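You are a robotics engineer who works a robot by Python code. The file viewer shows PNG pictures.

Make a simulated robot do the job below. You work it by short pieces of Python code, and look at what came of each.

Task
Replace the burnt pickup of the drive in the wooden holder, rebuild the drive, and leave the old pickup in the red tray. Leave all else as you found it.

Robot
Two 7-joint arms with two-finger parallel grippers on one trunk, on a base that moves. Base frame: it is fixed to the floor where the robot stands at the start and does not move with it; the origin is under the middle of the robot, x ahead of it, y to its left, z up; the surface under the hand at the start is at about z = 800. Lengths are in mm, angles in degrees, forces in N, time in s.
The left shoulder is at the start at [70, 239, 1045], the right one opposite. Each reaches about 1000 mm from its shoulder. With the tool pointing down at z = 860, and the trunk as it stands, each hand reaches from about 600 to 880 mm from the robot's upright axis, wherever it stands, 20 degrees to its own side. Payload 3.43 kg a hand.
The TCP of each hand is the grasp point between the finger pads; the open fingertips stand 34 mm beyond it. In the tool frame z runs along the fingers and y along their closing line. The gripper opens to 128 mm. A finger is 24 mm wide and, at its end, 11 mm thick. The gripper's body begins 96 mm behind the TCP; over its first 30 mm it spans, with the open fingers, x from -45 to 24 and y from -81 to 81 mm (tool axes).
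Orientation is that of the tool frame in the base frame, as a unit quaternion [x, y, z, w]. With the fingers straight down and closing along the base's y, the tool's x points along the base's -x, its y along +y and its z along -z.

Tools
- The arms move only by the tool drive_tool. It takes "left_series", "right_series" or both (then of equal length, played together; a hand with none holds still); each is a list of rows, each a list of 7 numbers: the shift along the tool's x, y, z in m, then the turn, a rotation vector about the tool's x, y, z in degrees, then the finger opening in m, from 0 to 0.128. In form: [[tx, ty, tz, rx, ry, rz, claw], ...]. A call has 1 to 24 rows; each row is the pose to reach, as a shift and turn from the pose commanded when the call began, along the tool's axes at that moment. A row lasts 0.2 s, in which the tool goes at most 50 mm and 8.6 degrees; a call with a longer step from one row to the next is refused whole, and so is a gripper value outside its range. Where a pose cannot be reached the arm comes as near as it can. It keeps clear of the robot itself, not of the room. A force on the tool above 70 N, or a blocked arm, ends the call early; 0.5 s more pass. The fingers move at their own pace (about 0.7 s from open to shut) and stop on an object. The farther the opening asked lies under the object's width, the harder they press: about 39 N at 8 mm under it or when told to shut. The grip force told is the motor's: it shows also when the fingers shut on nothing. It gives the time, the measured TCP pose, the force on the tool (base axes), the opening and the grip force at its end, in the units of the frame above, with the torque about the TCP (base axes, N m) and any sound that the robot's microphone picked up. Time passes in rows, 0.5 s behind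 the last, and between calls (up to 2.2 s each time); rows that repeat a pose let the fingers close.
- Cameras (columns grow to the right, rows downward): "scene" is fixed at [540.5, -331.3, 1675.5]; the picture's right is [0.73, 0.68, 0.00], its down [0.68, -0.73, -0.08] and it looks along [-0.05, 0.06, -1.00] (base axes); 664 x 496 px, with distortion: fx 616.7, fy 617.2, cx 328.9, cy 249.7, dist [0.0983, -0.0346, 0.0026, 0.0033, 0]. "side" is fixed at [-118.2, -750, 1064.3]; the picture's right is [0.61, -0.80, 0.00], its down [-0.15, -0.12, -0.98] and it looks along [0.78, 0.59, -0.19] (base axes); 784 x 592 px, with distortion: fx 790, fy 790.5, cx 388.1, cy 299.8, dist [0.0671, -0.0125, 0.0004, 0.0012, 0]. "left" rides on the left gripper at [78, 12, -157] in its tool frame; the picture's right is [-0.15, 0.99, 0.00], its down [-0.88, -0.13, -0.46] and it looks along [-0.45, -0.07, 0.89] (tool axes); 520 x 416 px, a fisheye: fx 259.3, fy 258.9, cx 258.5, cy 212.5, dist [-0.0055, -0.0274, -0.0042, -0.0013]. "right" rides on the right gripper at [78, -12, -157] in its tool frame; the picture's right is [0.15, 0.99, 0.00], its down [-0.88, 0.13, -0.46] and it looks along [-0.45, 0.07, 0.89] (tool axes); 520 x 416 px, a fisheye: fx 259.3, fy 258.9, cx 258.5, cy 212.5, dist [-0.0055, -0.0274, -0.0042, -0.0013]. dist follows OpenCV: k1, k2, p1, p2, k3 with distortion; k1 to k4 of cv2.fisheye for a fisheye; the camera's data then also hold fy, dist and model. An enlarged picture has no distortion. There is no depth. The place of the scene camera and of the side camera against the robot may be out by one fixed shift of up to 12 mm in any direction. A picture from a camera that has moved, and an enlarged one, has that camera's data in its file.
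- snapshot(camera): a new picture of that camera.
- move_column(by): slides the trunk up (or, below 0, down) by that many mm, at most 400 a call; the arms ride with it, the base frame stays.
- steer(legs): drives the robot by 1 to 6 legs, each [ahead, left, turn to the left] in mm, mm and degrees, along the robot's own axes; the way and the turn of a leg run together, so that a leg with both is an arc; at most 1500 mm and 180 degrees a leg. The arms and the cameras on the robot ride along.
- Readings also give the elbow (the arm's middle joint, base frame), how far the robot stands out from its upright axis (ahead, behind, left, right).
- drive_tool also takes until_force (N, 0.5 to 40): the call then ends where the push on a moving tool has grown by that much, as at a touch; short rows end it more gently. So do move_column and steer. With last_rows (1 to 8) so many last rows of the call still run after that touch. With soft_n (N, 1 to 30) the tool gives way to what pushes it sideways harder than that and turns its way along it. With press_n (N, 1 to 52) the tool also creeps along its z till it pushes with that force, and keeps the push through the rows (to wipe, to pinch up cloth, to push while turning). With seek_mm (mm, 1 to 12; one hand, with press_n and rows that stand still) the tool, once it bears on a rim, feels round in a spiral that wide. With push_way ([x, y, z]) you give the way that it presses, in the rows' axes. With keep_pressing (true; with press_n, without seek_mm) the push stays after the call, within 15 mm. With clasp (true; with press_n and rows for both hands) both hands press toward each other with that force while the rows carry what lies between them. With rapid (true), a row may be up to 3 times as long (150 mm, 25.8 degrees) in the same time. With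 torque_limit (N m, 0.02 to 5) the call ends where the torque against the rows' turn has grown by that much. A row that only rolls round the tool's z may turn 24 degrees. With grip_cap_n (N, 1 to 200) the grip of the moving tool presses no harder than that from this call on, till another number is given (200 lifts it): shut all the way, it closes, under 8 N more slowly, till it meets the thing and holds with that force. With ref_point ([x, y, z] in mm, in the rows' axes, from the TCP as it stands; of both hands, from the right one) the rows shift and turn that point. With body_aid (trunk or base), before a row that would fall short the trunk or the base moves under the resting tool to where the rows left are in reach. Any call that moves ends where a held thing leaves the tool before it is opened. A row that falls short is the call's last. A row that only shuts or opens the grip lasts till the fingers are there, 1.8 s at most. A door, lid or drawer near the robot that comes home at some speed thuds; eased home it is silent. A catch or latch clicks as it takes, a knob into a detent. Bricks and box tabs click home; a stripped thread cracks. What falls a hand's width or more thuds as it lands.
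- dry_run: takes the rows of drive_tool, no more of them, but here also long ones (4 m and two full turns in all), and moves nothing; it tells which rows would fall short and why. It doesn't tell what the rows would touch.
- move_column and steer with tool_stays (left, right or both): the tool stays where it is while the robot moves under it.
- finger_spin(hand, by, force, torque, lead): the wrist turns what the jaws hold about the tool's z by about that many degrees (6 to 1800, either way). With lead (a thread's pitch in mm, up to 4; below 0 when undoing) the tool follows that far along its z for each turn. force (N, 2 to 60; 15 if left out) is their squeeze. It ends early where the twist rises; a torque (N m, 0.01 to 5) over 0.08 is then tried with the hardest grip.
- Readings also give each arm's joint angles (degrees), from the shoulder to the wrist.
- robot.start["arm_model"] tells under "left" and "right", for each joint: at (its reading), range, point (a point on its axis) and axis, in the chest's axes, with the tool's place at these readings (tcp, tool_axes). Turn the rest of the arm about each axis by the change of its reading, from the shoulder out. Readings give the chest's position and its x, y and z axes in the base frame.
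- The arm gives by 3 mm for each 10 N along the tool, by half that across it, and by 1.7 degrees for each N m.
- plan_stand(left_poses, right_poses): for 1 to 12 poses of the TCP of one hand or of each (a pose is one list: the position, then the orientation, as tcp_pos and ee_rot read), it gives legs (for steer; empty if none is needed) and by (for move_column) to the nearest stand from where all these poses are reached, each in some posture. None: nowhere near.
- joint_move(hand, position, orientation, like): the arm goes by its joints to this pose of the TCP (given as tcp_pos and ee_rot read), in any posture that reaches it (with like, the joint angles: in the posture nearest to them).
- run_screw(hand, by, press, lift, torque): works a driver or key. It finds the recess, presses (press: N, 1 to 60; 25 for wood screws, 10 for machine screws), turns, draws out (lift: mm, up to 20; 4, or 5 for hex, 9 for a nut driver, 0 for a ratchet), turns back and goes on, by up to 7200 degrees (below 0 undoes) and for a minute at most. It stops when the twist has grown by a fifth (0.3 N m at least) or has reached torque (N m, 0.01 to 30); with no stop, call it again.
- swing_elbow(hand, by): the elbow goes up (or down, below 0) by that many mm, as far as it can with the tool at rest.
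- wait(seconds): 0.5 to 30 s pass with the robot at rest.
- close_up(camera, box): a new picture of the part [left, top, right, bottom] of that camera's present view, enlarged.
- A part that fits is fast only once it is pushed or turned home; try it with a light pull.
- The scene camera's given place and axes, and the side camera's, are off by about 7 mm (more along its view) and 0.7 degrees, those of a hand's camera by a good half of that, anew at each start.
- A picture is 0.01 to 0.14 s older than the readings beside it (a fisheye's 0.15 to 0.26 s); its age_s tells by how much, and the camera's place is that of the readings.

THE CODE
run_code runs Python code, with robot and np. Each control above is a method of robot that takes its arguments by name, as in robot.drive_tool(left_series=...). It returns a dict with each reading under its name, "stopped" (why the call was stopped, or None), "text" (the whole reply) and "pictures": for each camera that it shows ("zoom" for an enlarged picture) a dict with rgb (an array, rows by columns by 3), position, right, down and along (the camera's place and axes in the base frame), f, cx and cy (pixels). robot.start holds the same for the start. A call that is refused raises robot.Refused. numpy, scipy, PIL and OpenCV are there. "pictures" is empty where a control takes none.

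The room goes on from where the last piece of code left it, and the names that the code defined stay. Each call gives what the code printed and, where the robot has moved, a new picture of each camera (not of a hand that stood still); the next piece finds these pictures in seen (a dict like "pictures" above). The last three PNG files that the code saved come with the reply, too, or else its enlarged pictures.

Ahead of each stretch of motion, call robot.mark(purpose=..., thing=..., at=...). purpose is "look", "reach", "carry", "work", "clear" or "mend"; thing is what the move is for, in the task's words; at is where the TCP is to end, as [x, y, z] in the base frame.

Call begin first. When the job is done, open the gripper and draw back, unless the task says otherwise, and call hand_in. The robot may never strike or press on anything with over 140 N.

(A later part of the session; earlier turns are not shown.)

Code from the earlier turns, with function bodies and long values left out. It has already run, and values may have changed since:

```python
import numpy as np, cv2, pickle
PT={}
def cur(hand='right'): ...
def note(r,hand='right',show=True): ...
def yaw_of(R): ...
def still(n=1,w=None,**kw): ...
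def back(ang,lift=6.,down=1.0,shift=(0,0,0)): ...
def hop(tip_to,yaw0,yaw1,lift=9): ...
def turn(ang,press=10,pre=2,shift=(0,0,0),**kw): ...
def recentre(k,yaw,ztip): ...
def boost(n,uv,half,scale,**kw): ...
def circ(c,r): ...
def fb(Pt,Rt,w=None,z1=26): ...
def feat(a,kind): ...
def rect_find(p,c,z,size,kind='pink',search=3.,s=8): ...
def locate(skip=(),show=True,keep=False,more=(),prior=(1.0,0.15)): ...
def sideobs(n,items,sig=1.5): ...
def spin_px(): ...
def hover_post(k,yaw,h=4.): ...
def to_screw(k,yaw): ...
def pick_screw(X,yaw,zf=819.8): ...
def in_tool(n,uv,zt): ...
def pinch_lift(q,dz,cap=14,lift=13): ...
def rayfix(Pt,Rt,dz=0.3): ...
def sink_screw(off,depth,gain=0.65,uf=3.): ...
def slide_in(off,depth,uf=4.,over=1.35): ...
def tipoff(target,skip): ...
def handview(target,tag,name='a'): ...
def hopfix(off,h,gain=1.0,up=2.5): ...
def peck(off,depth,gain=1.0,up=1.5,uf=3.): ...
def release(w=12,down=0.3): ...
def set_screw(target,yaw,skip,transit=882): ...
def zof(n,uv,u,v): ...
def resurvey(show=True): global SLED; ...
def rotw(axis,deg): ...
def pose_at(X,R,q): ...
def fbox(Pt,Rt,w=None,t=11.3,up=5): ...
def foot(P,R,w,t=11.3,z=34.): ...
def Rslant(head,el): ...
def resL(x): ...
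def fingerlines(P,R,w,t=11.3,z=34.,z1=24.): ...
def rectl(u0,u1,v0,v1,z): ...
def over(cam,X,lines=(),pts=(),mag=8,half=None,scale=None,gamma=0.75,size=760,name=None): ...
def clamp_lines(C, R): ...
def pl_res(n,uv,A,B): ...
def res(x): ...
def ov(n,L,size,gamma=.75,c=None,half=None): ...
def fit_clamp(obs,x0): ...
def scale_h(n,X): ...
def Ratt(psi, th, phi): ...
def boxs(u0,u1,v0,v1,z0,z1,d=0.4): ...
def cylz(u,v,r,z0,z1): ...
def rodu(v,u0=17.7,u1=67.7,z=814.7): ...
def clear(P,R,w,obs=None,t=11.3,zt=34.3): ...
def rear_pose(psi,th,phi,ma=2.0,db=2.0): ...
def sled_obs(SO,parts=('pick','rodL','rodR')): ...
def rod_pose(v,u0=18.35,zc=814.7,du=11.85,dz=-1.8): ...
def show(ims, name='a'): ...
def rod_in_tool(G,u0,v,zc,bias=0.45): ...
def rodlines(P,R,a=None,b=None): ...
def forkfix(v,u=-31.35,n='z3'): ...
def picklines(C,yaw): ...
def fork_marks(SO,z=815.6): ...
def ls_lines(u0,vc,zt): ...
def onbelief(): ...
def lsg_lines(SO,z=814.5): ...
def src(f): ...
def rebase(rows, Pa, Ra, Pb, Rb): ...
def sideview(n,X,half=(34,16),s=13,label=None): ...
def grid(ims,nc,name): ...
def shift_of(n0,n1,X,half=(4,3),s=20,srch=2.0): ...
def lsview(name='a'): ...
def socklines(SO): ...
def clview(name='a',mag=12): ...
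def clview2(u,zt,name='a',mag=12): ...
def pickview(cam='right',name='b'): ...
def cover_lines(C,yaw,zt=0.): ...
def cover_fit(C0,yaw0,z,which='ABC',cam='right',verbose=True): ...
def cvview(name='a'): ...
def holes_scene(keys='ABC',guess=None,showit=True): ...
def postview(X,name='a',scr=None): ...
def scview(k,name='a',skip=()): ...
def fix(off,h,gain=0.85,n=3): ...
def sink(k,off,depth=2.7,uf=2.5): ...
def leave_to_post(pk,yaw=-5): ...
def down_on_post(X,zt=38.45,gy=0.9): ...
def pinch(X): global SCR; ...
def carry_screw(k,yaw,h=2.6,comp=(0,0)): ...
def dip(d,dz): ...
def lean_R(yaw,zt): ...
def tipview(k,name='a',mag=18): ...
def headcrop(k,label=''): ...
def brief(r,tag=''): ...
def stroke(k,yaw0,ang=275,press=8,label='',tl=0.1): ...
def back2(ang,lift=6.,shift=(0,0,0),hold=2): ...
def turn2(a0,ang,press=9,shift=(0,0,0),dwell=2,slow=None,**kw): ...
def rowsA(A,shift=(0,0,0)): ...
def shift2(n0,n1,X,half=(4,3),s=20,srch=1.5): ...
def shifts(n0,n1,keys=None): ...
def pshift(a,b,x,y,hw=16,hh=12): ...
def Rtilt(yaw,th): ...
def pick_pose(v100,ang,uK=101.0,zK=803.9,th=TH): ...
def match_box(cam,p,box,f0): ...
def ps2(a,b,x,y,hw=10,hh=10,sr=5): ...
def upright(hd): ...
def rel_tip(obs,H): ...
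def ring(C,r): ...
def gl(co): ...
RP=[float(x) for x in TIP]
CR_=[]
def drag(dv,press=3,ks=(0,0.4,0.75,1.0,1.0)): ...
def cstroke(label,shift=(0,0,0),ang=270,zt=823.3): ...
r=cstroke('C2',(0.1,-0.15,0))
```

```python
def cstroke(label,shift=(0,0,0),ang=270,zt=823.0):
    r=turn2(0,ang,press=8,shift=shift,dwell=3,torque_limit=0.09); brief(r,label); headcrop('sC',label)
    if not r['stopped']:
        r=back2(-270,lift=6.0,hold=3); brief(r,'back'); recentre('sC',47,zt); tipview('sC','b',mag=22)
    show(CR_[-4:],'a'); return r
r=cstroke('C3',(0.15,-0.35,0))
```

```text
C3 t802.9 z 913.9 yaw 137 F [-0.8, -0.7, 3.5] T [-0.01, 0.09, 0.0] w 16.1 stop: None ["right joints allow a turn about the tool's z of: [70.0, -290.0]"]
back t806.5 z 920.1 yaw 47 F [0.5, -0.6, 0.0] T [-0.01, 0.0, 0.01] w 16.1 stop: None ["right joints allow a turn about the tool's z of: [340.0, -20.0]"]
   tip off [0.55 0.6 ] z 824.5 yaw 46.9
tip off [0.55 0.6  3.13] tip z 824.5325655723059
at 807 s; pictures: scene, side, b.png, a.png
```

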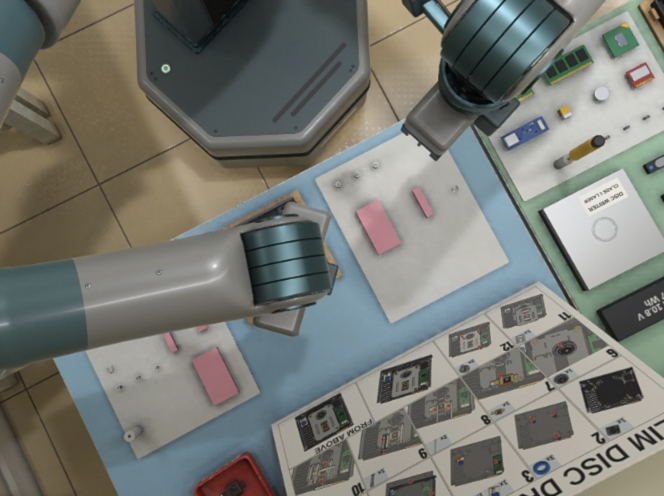

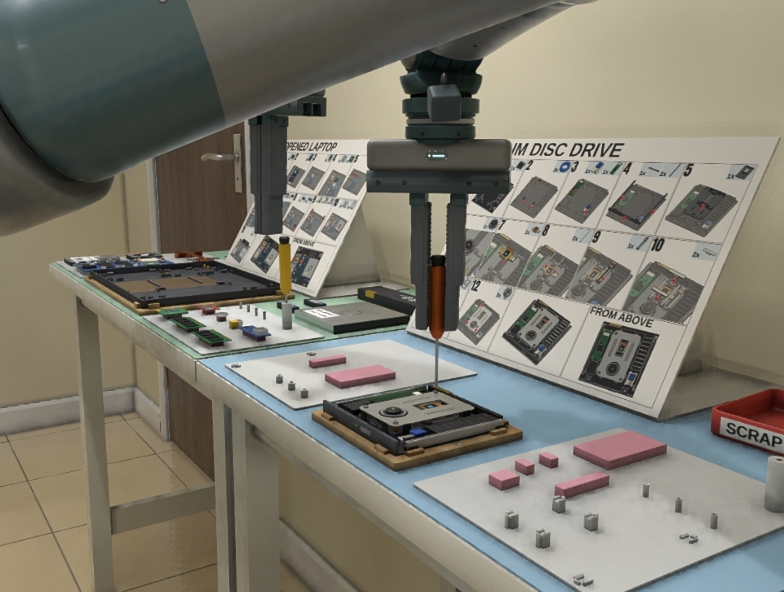

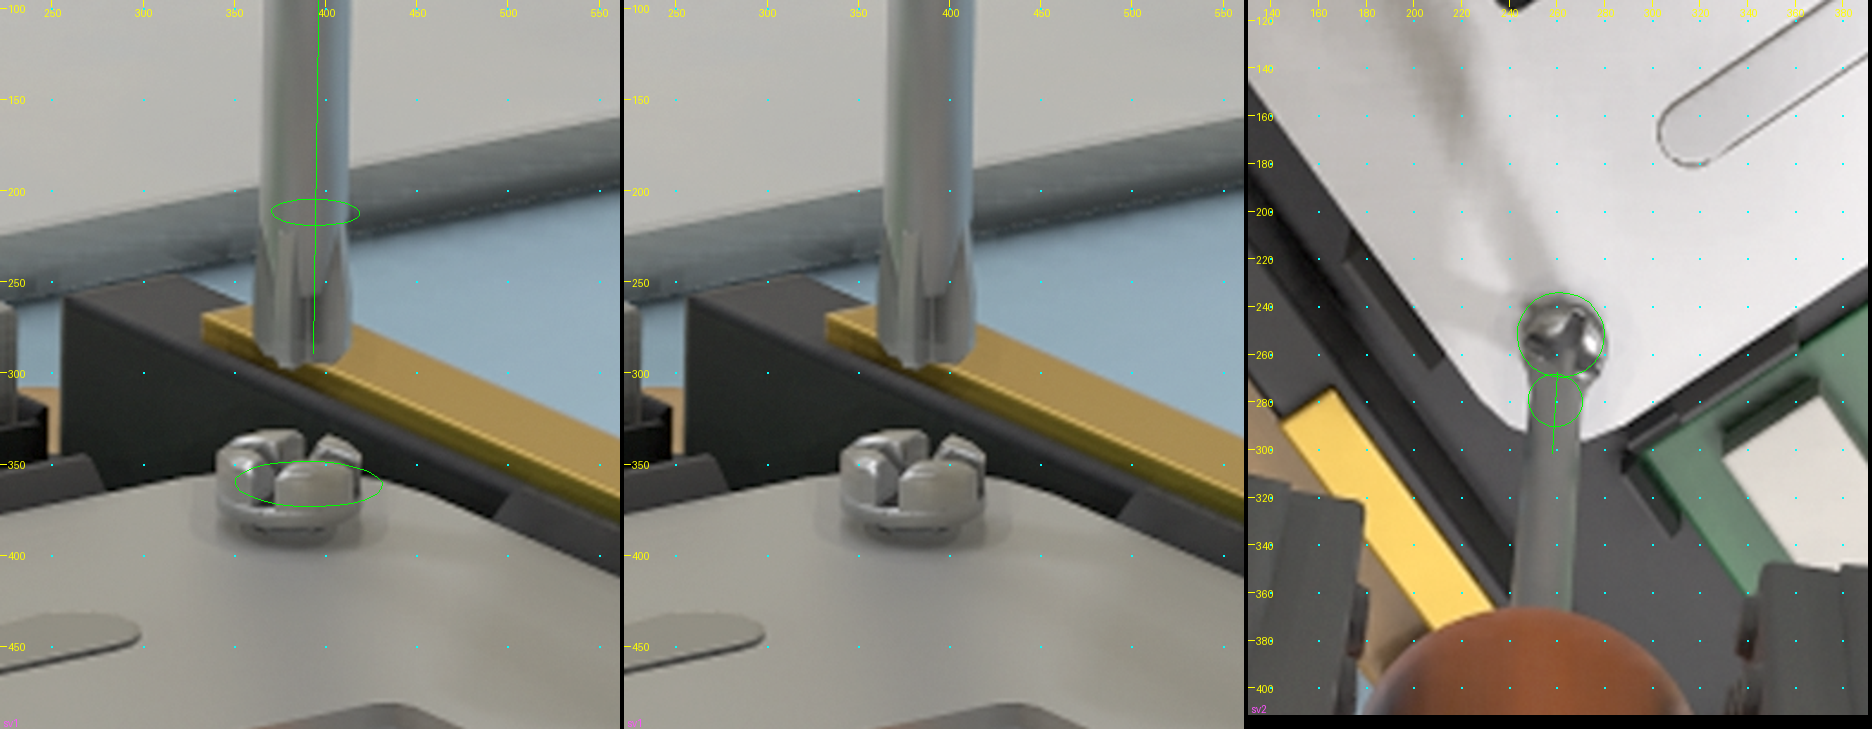

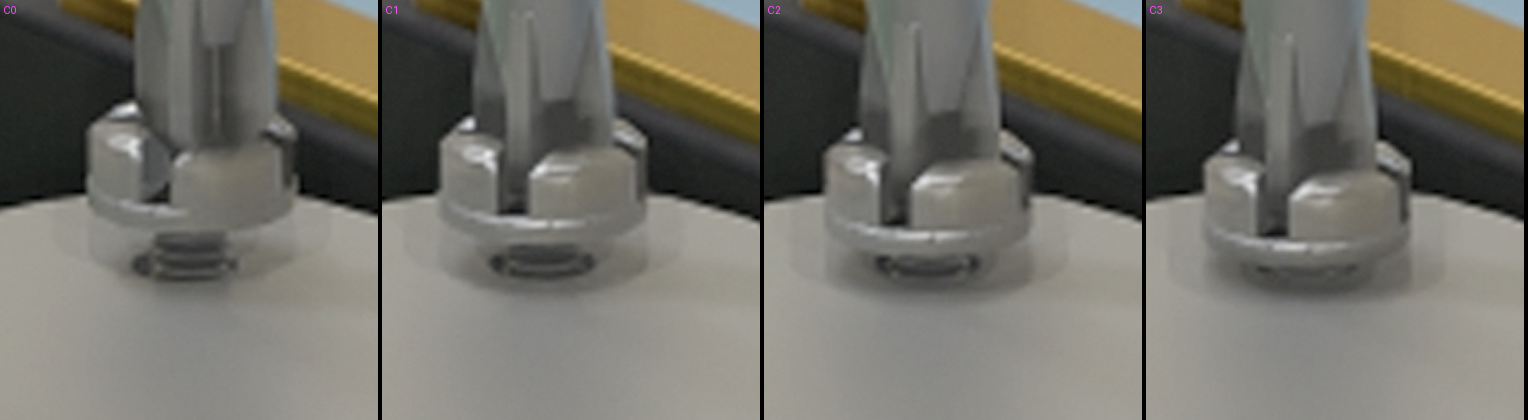

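```python
r=cstroke('C4',(-0.3,0.15,0))
```

```text
C4 t811.5 z 913.7 yaw 137 F [0.1, -0.3, 7.3] T [-0.01, 0.07, 0.01] w 16.1 stop: None ["right joints allow a turn about the tool's z of: [70.0, -290.0]"]
back t815.1 z 916.4 yaw 47 F [0.3, 0.2, 0.0] T [-0.02, -0.02, 0.0] w 16.1 stop: None ["right joints allow a turn about the tool's z of: [340.0, -20.0]"]
   tip off [-0.05  0.89] z 822.5 yaw 46.9
tip off [-0.05  0.89  1.07] tip z 822.4712035135441
at 815 s; pictures: scene, side, b.png, a.png
```

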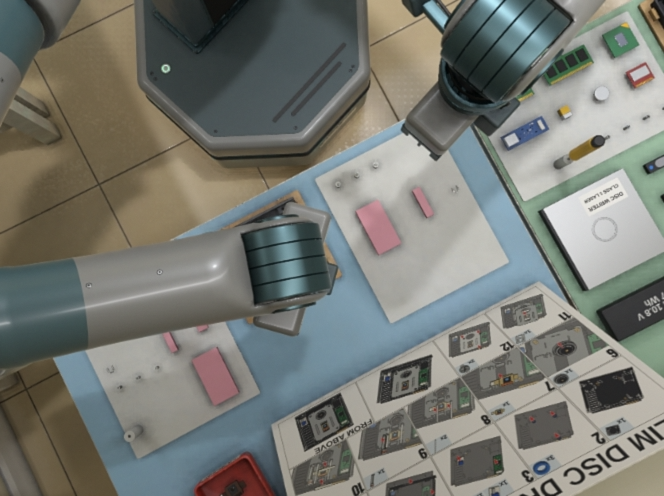

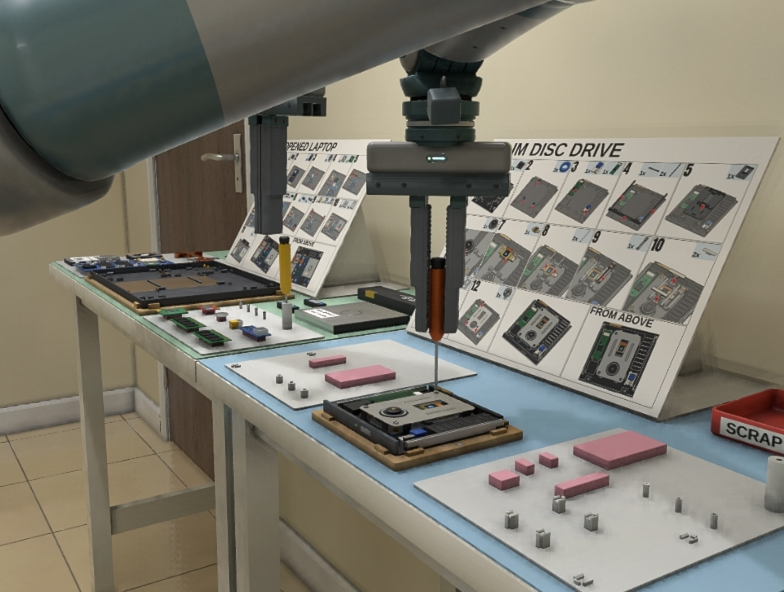

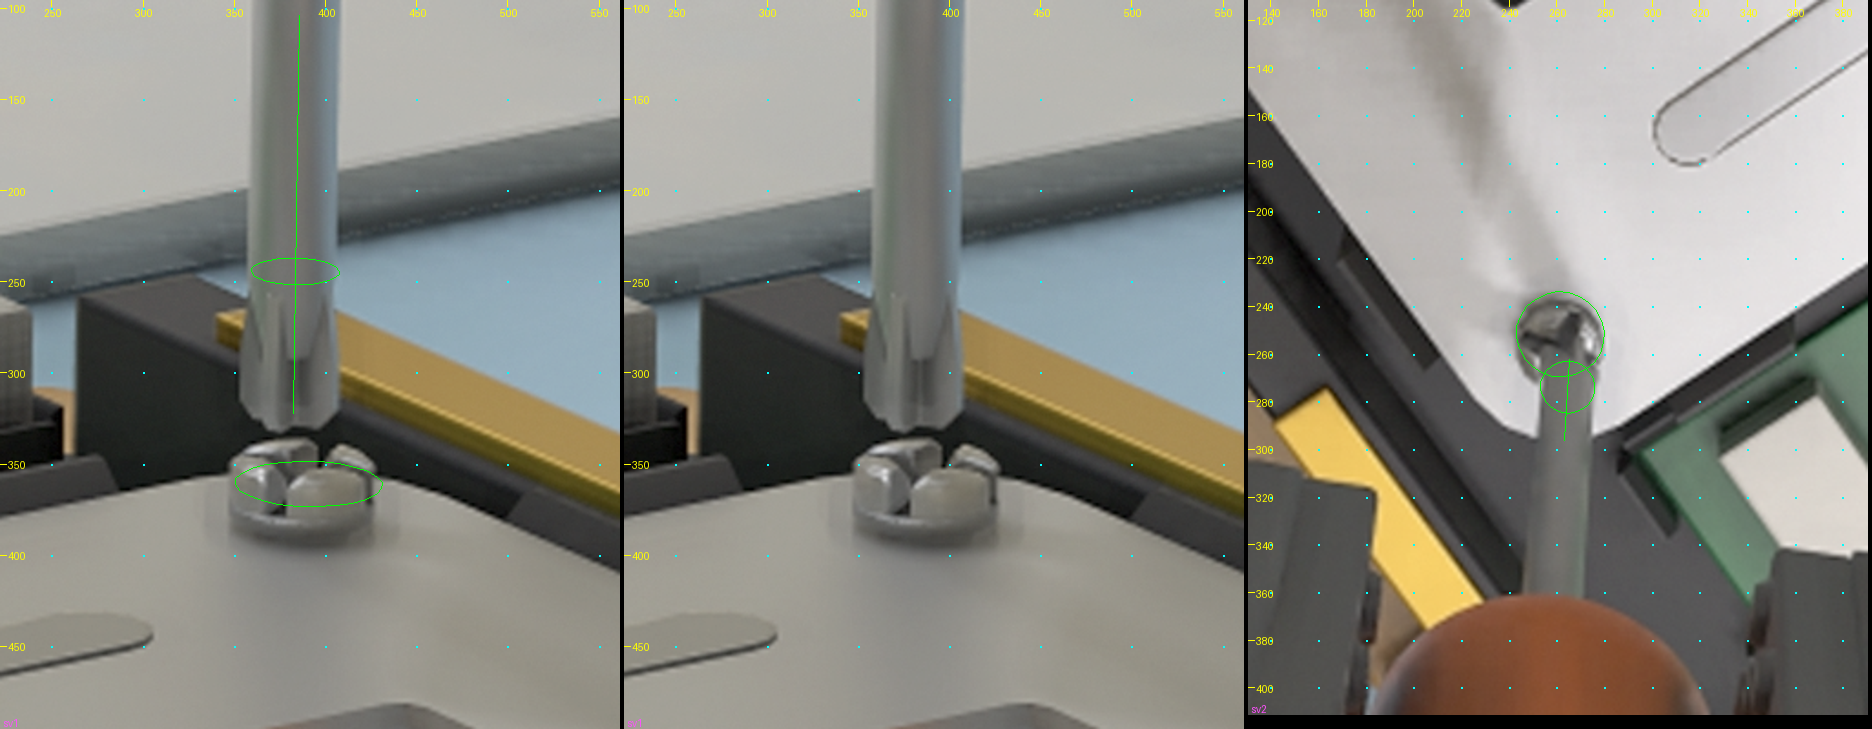

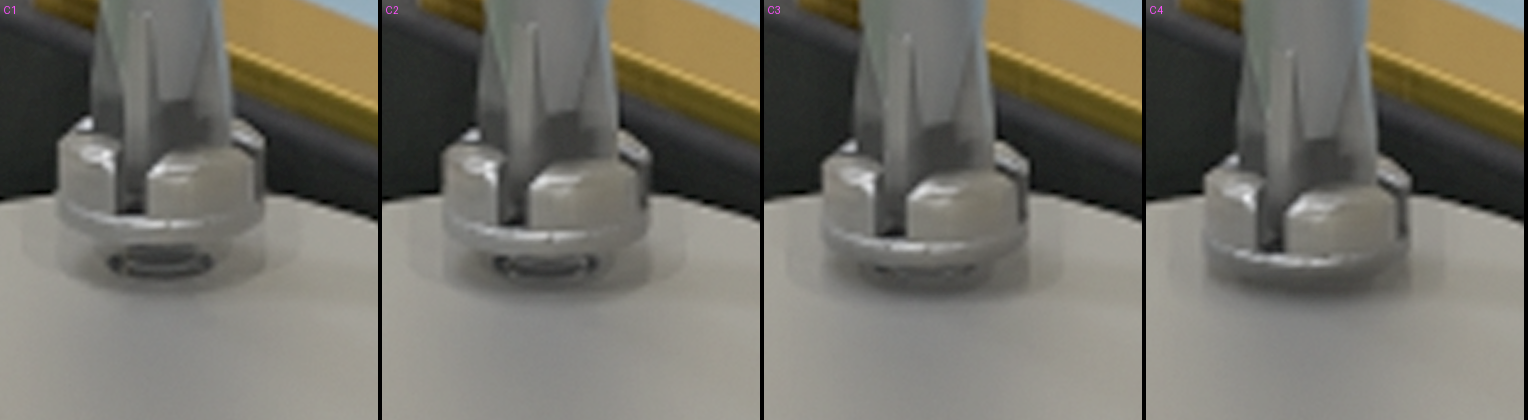

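```python
r=cstroke('C5',(0.0,-0.3,0),zt=822.5)
```

```text
C5 t819.9 z 913.9 yaw 137 F [-1.5, 0.8, 6.0] T [-0.04, 0.13, 0.01] w 16.1 stop: None ["right joints allow a turn about the tool's z of: [70.0, -290.0]"]
back t823.5 z 915.6 yaw 47 F [0.3, -0.8, -0.7] T [0.0, 0.02, 0.02] w 16.1 stop: None ["right joints allow a turn about the tool's z of: [340.0, -20.0]"]
   tip off [0.46 0.7 ] z 821.9 yaw 46.9
tip off [0.46 0.7  0.47] tip z 821.8736761891696
at 824 s; pictures: scene, side, b.png, a.png
```

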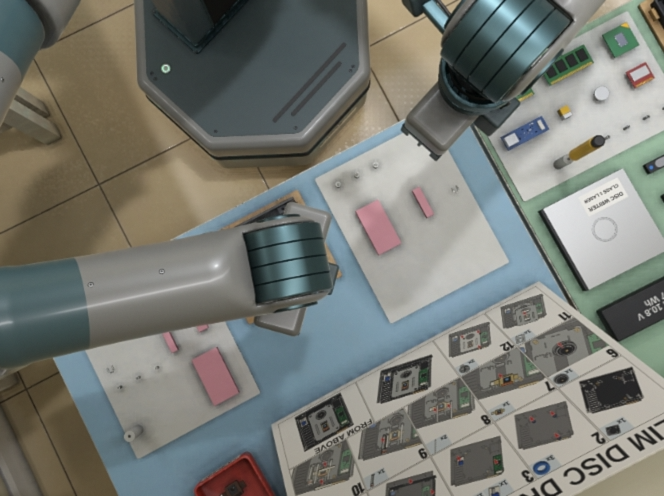

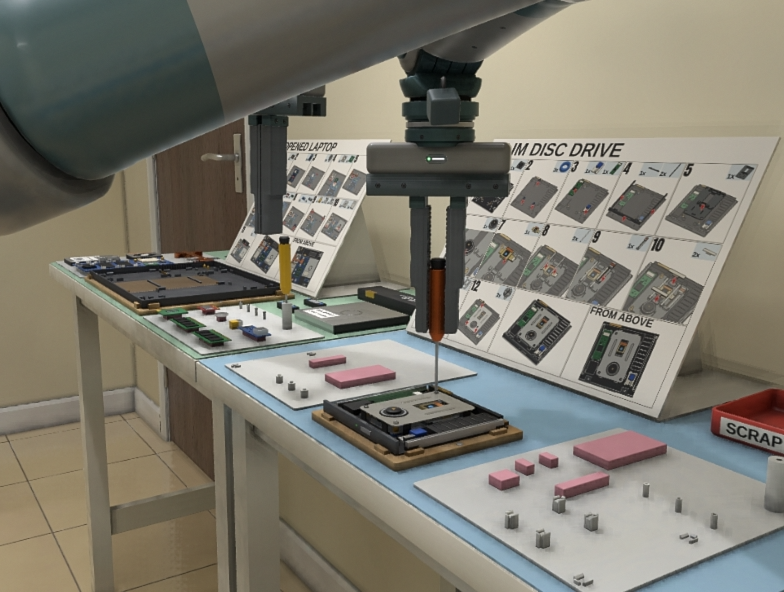

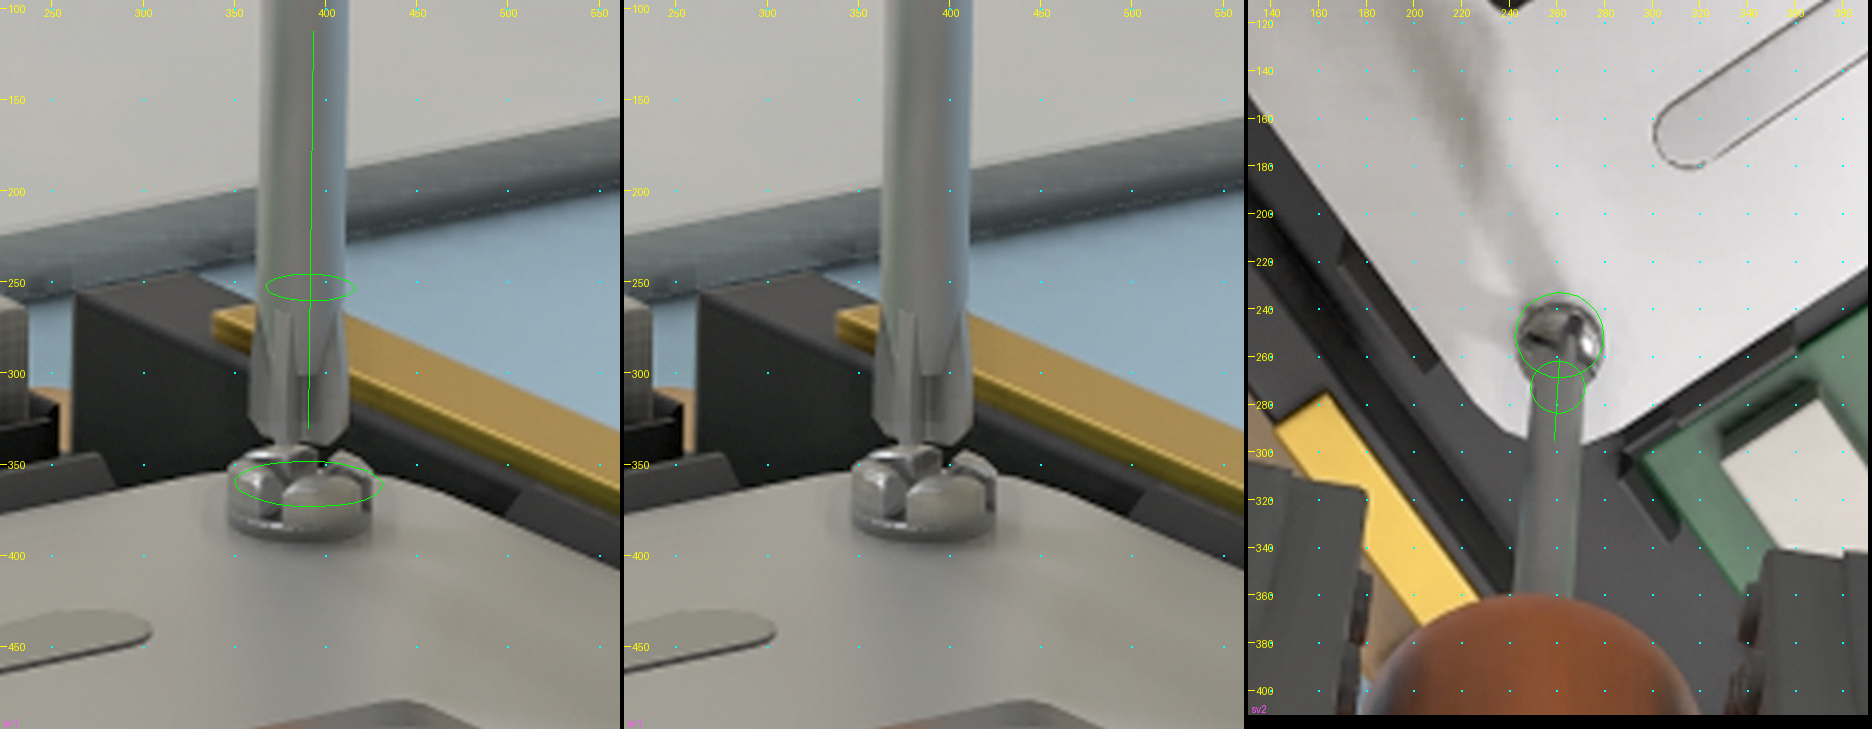

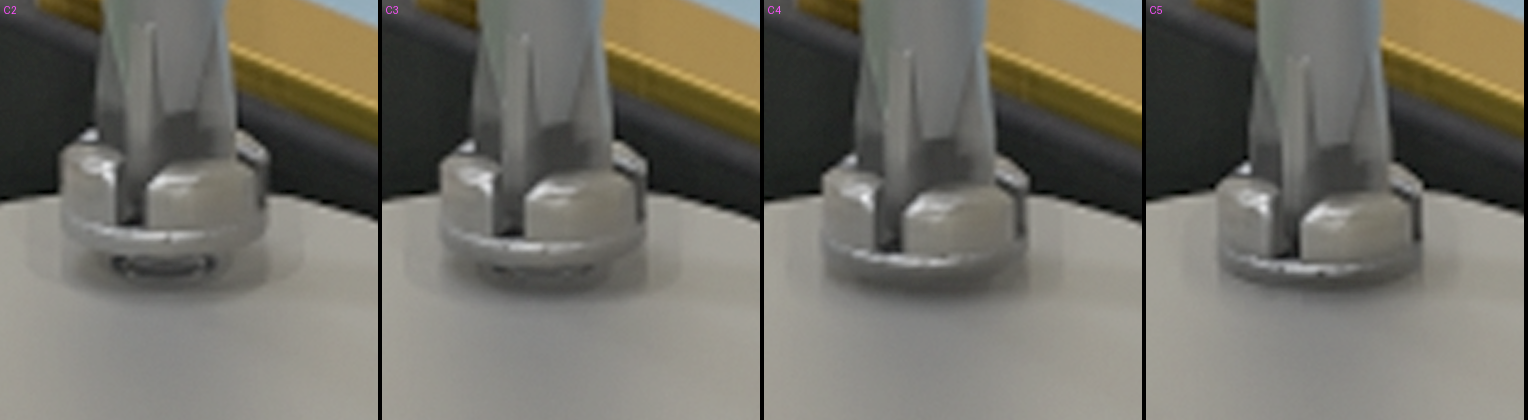

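```python
r=robot.drive_tool(right_series=rowsA([0,0,0,0,6,22,42,62,78,85]),press_n=11,ref_point=RP,torque_limit=0.13); note(r,show=False); brief(r,'C6'); headcrop('sC','C6')
show(CR_[-3:],'a')
```

```text
C6 t826.3 z 915.2 yaw -38 F [0.5, -0.6, 9.7] T [-0.04, -0.07, -0.03] w 16.1 stop: None ["right joints allow a turn about the tool's z of: [260.0, -100.0]"]
at 826 s; pictures: scene, right, side, a.png
```

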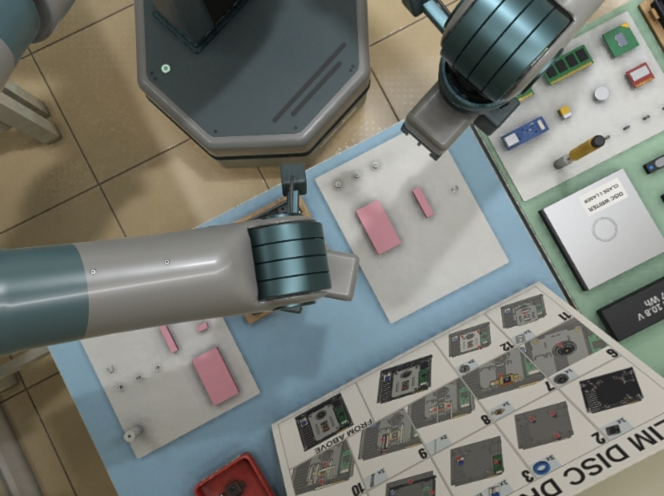

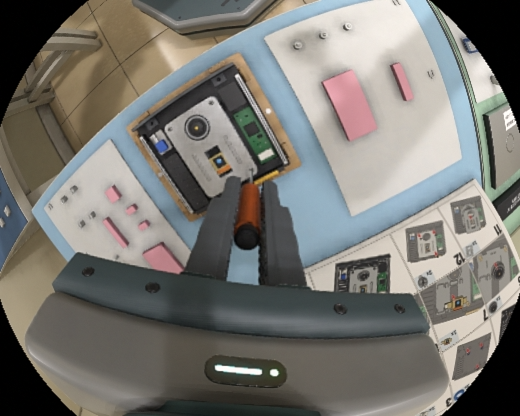

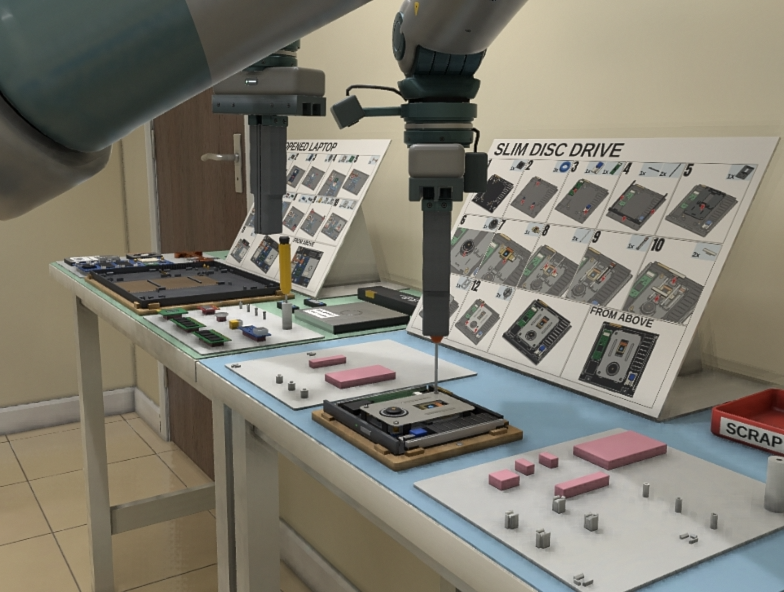

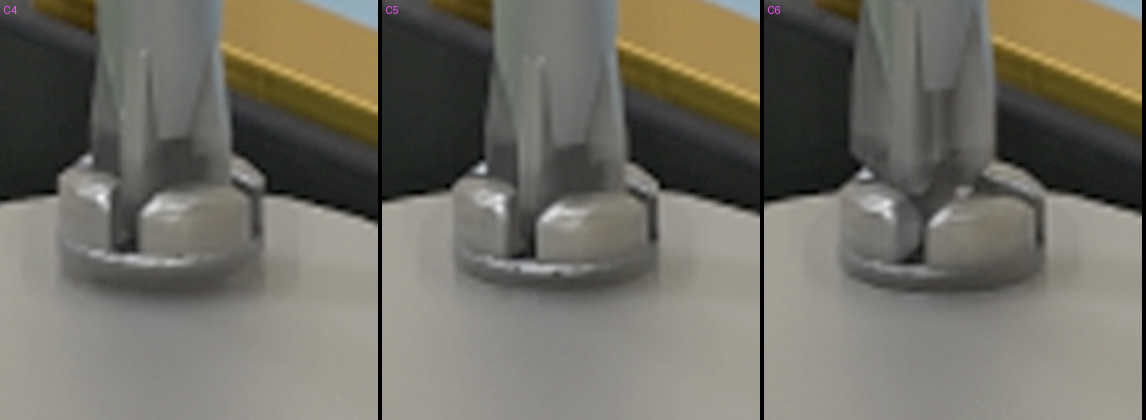

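```python
d=recentre('sC',-38,820.6); tipview('sC','a',mag=22)
```

```text
tip off [0.35 1.46] z 821.0 yaw -37.5
tip off [ 0.35  1.46 -0.36] tip z 821.042895513085
at 826 s; pictures: a.png
```

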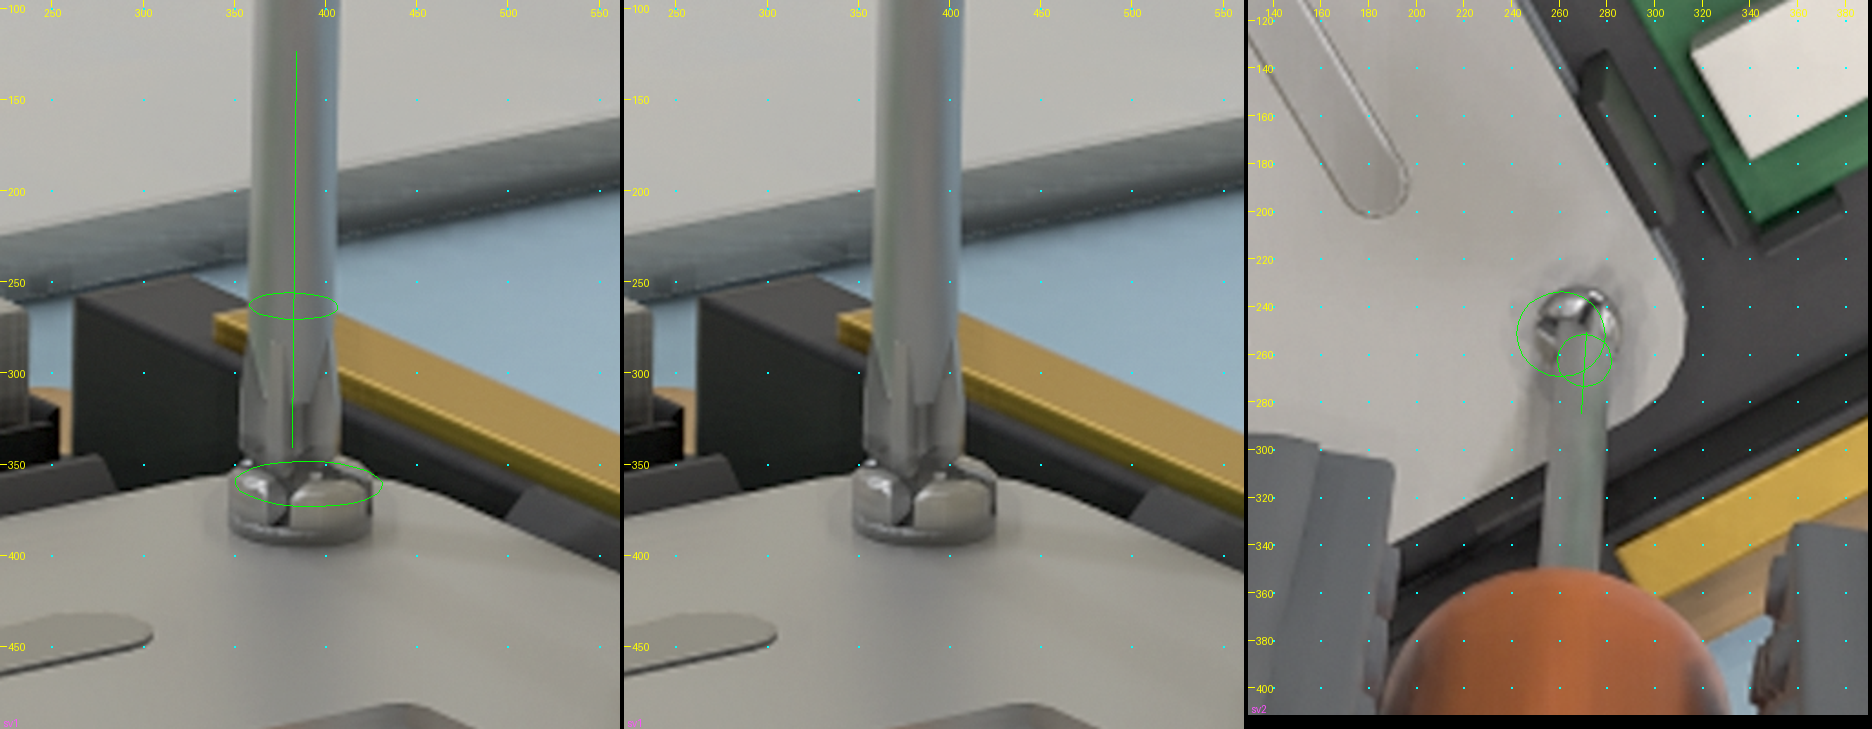

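```python
r=drag((0.2,-0.9,0),press=2.5,ks=(0,0,0.4,0.75,1.0,1.0)); headcrop('sC','C7')
d=recentre('sC',-38,819.6); tipview('sC','a',mag=22)
```

```text
t827.6 z 915.3 yaw -38 F [1.0, 0.4, 2.1] T [0.11, -0.01, -0.01] w 16.1 stop: None ["right joints allow a turn about the tool's z of: [260.0, -100.0]"]
   tip off [0.16 1.3 ] z 821.0 yaw -37.8
tip off [ 0.16  1.3  -0.36] tip z 821.040406615824
at 828 s; pictures: scene, side, a.png
```

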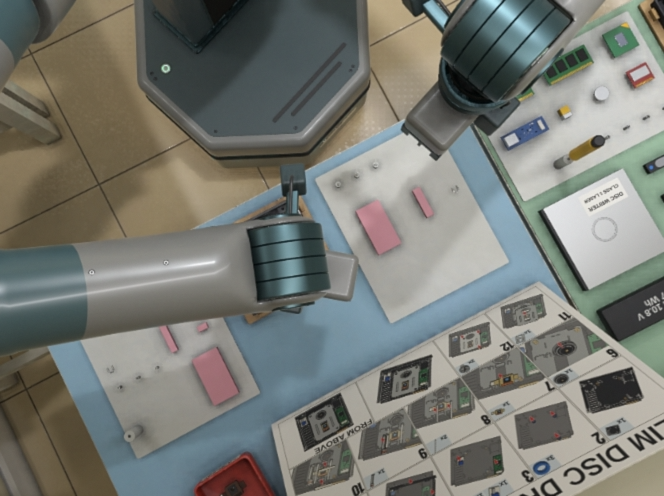

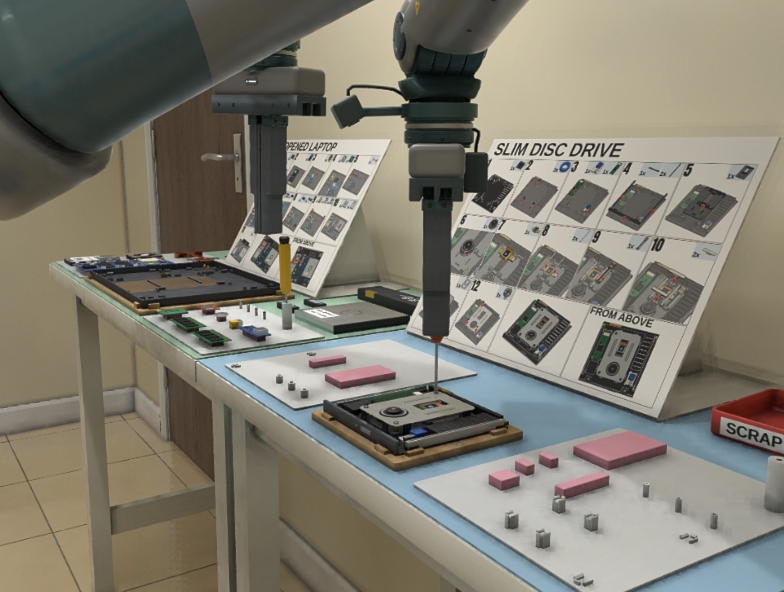

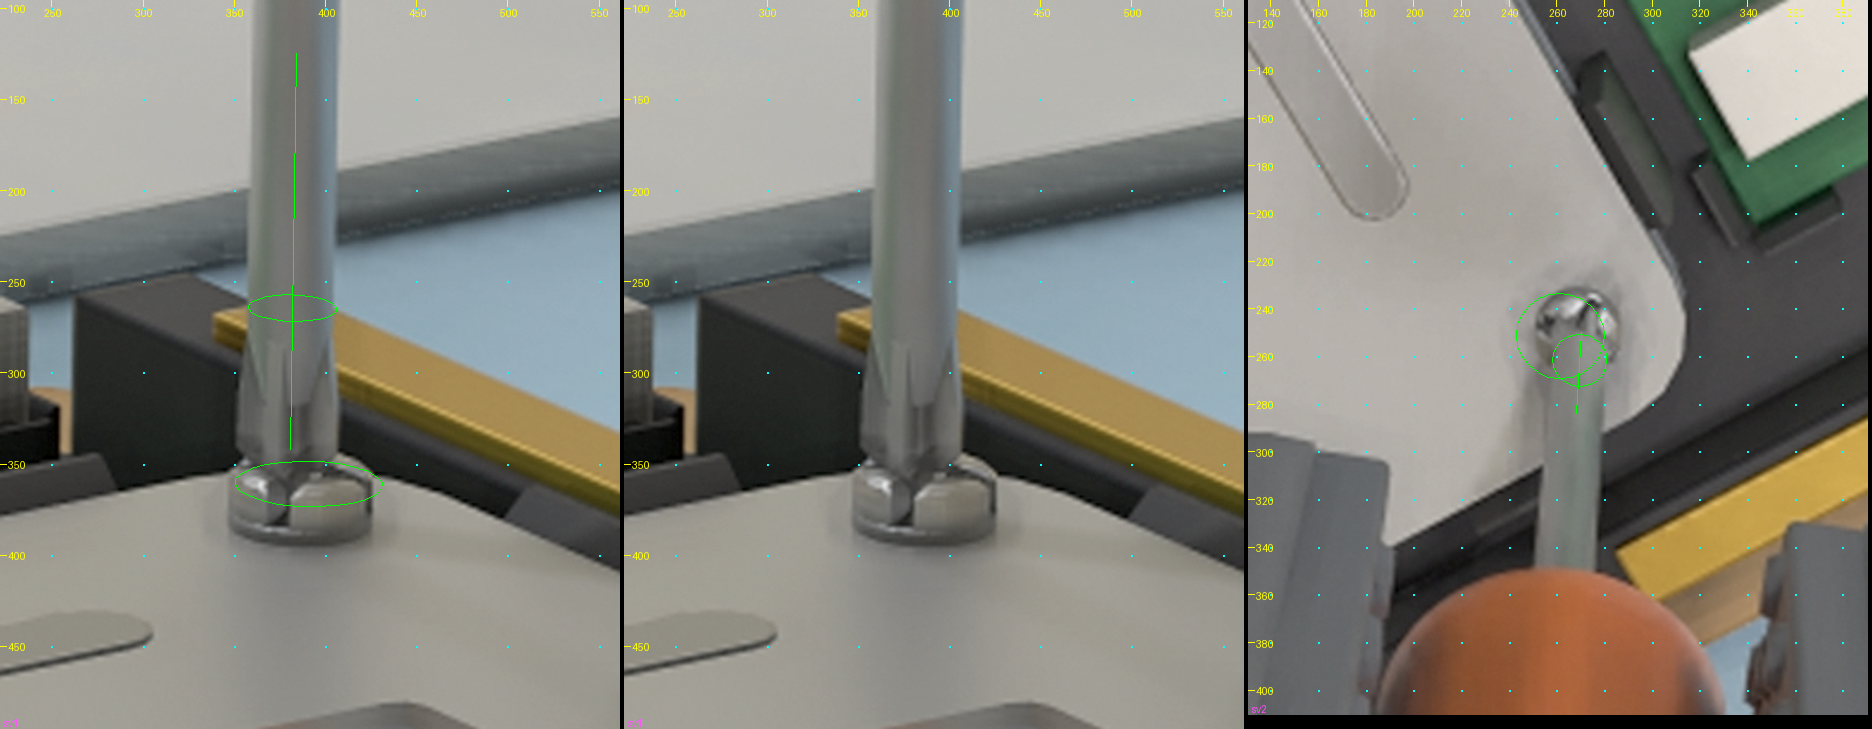

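```python
s_=cur()[1].T@np.array([0.75,-0.35,0])/1000
rows=[[float(s_[0]*k),float(s_[1]*k),0,0,0,a_,0] for k,a_ in ((0.4,-3),(0.8,2),(1,-4),(1,0),(1,-2),(1,-2))]
r=robot.drive_tool(right_series=rows,press_n=2.5,ref_point=RP); note(r,show=False); brief(r); headcrop('sC','C8')
d=recentre('sC',-36,819.6); tipview('sC','a',mag=22)
```

```text
t829.0 z 913.4 yaw -36 F [-0.8, 0.3, 3.4] T [0.0, 0.07, -0.03] w 16.1 stop: None ["right joints allow a turn about the tool's z of: [260.0, -100.0]"]
   tip off [0.59 0.5 ] z 819.6 yaw -36.8
tip off [ 0.59  0.5  -1.83] tip z 819.5666933493515
at 829 s; pictures: scene, side, a.png
```

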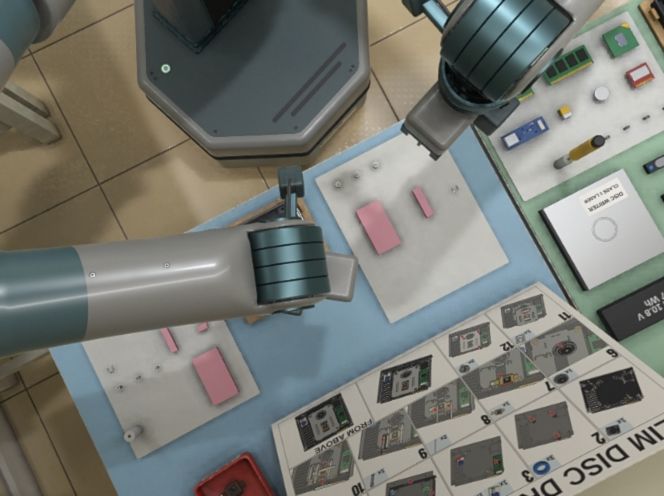

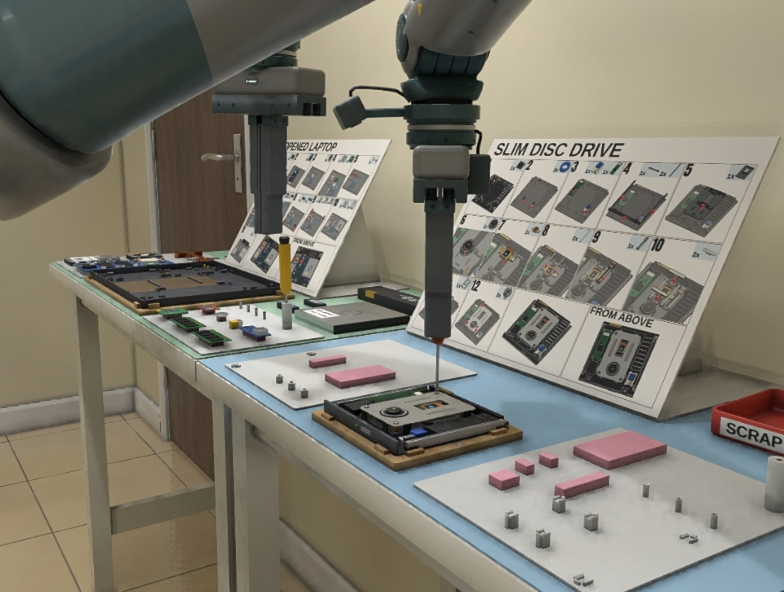

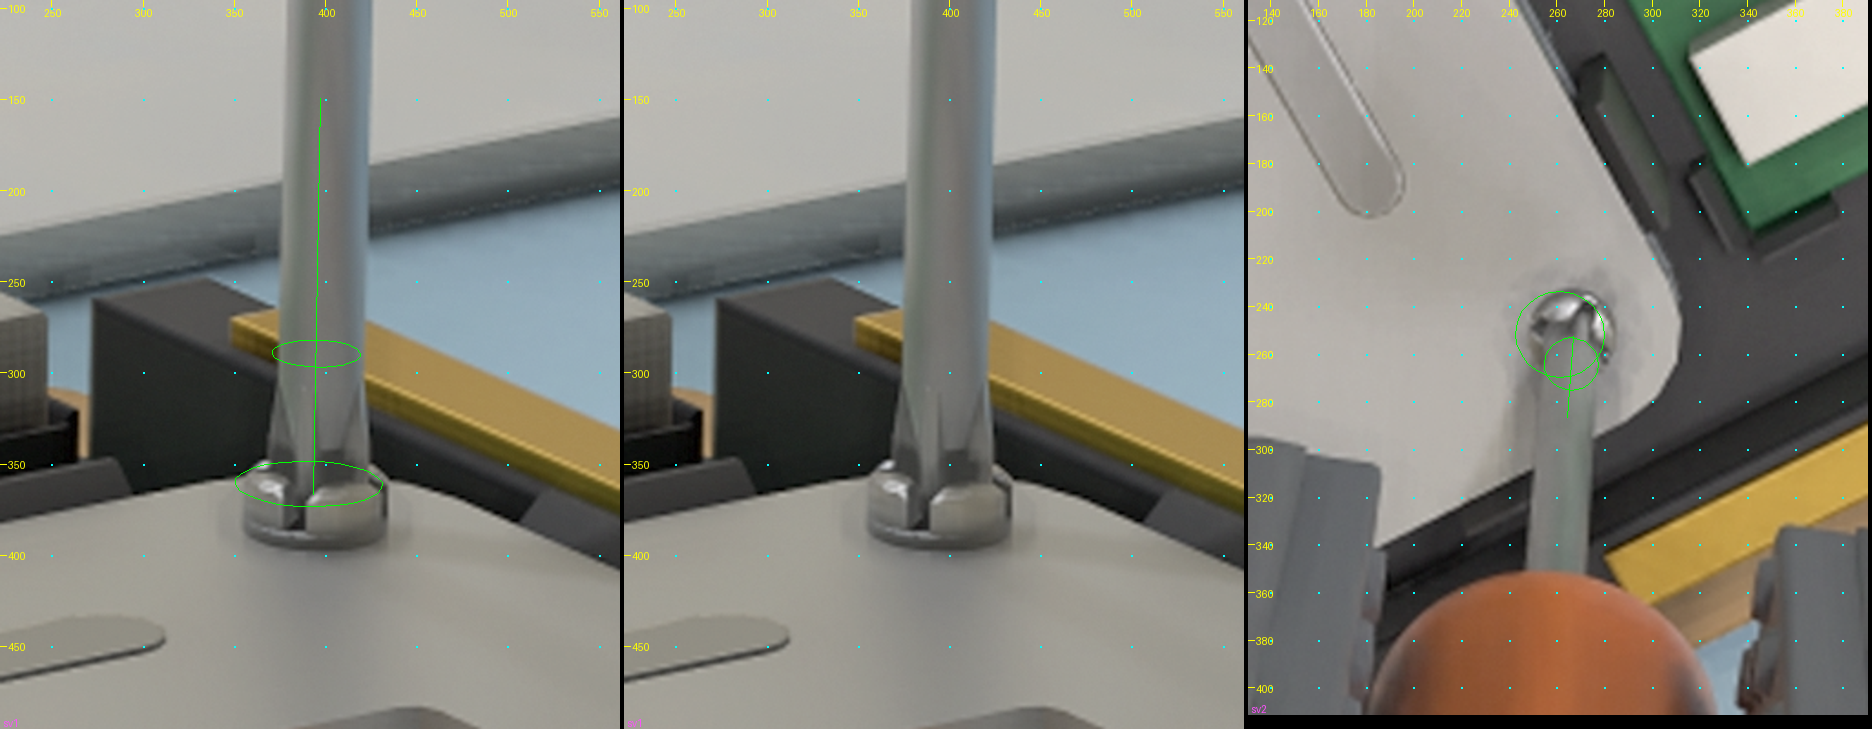

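```python
y0=yaw_of(cur()[1])
A=[0,0]+list(6.0*np.arange(1,22))
r=robot.drive_tool(right_series=rowsA(A,shift=(-0.2,0.1,0)),press_n=12,ref_point=RP,torque_limit=0.15); note(r,show=False); brief(r,'C9'); headcrop('sC','C9')
print('turned',(y0-yaw_of(cur()[1]))%360)
X=np.r_[PT['sC'][:2],820.0]
show([sideview('d0a',X,(4.5,5),42,label='found')]+CR_[-2:],'a')
```

```text
C9 t836.4 z 914.6 yaw -140 F [-0.4, 0.1, 1.2] T [-0.03, 0.11, -0.03] w 16.1 stop: stopped in row 21 (right hand): the torque grew by the amount asked; the commanded pose is now the measured one ["right joints allow a turn about the tool's z of: [150.0, -200.0]"]
turned 104.34194876313786
at 836 s; pictures: scene, right, side, a.png
```

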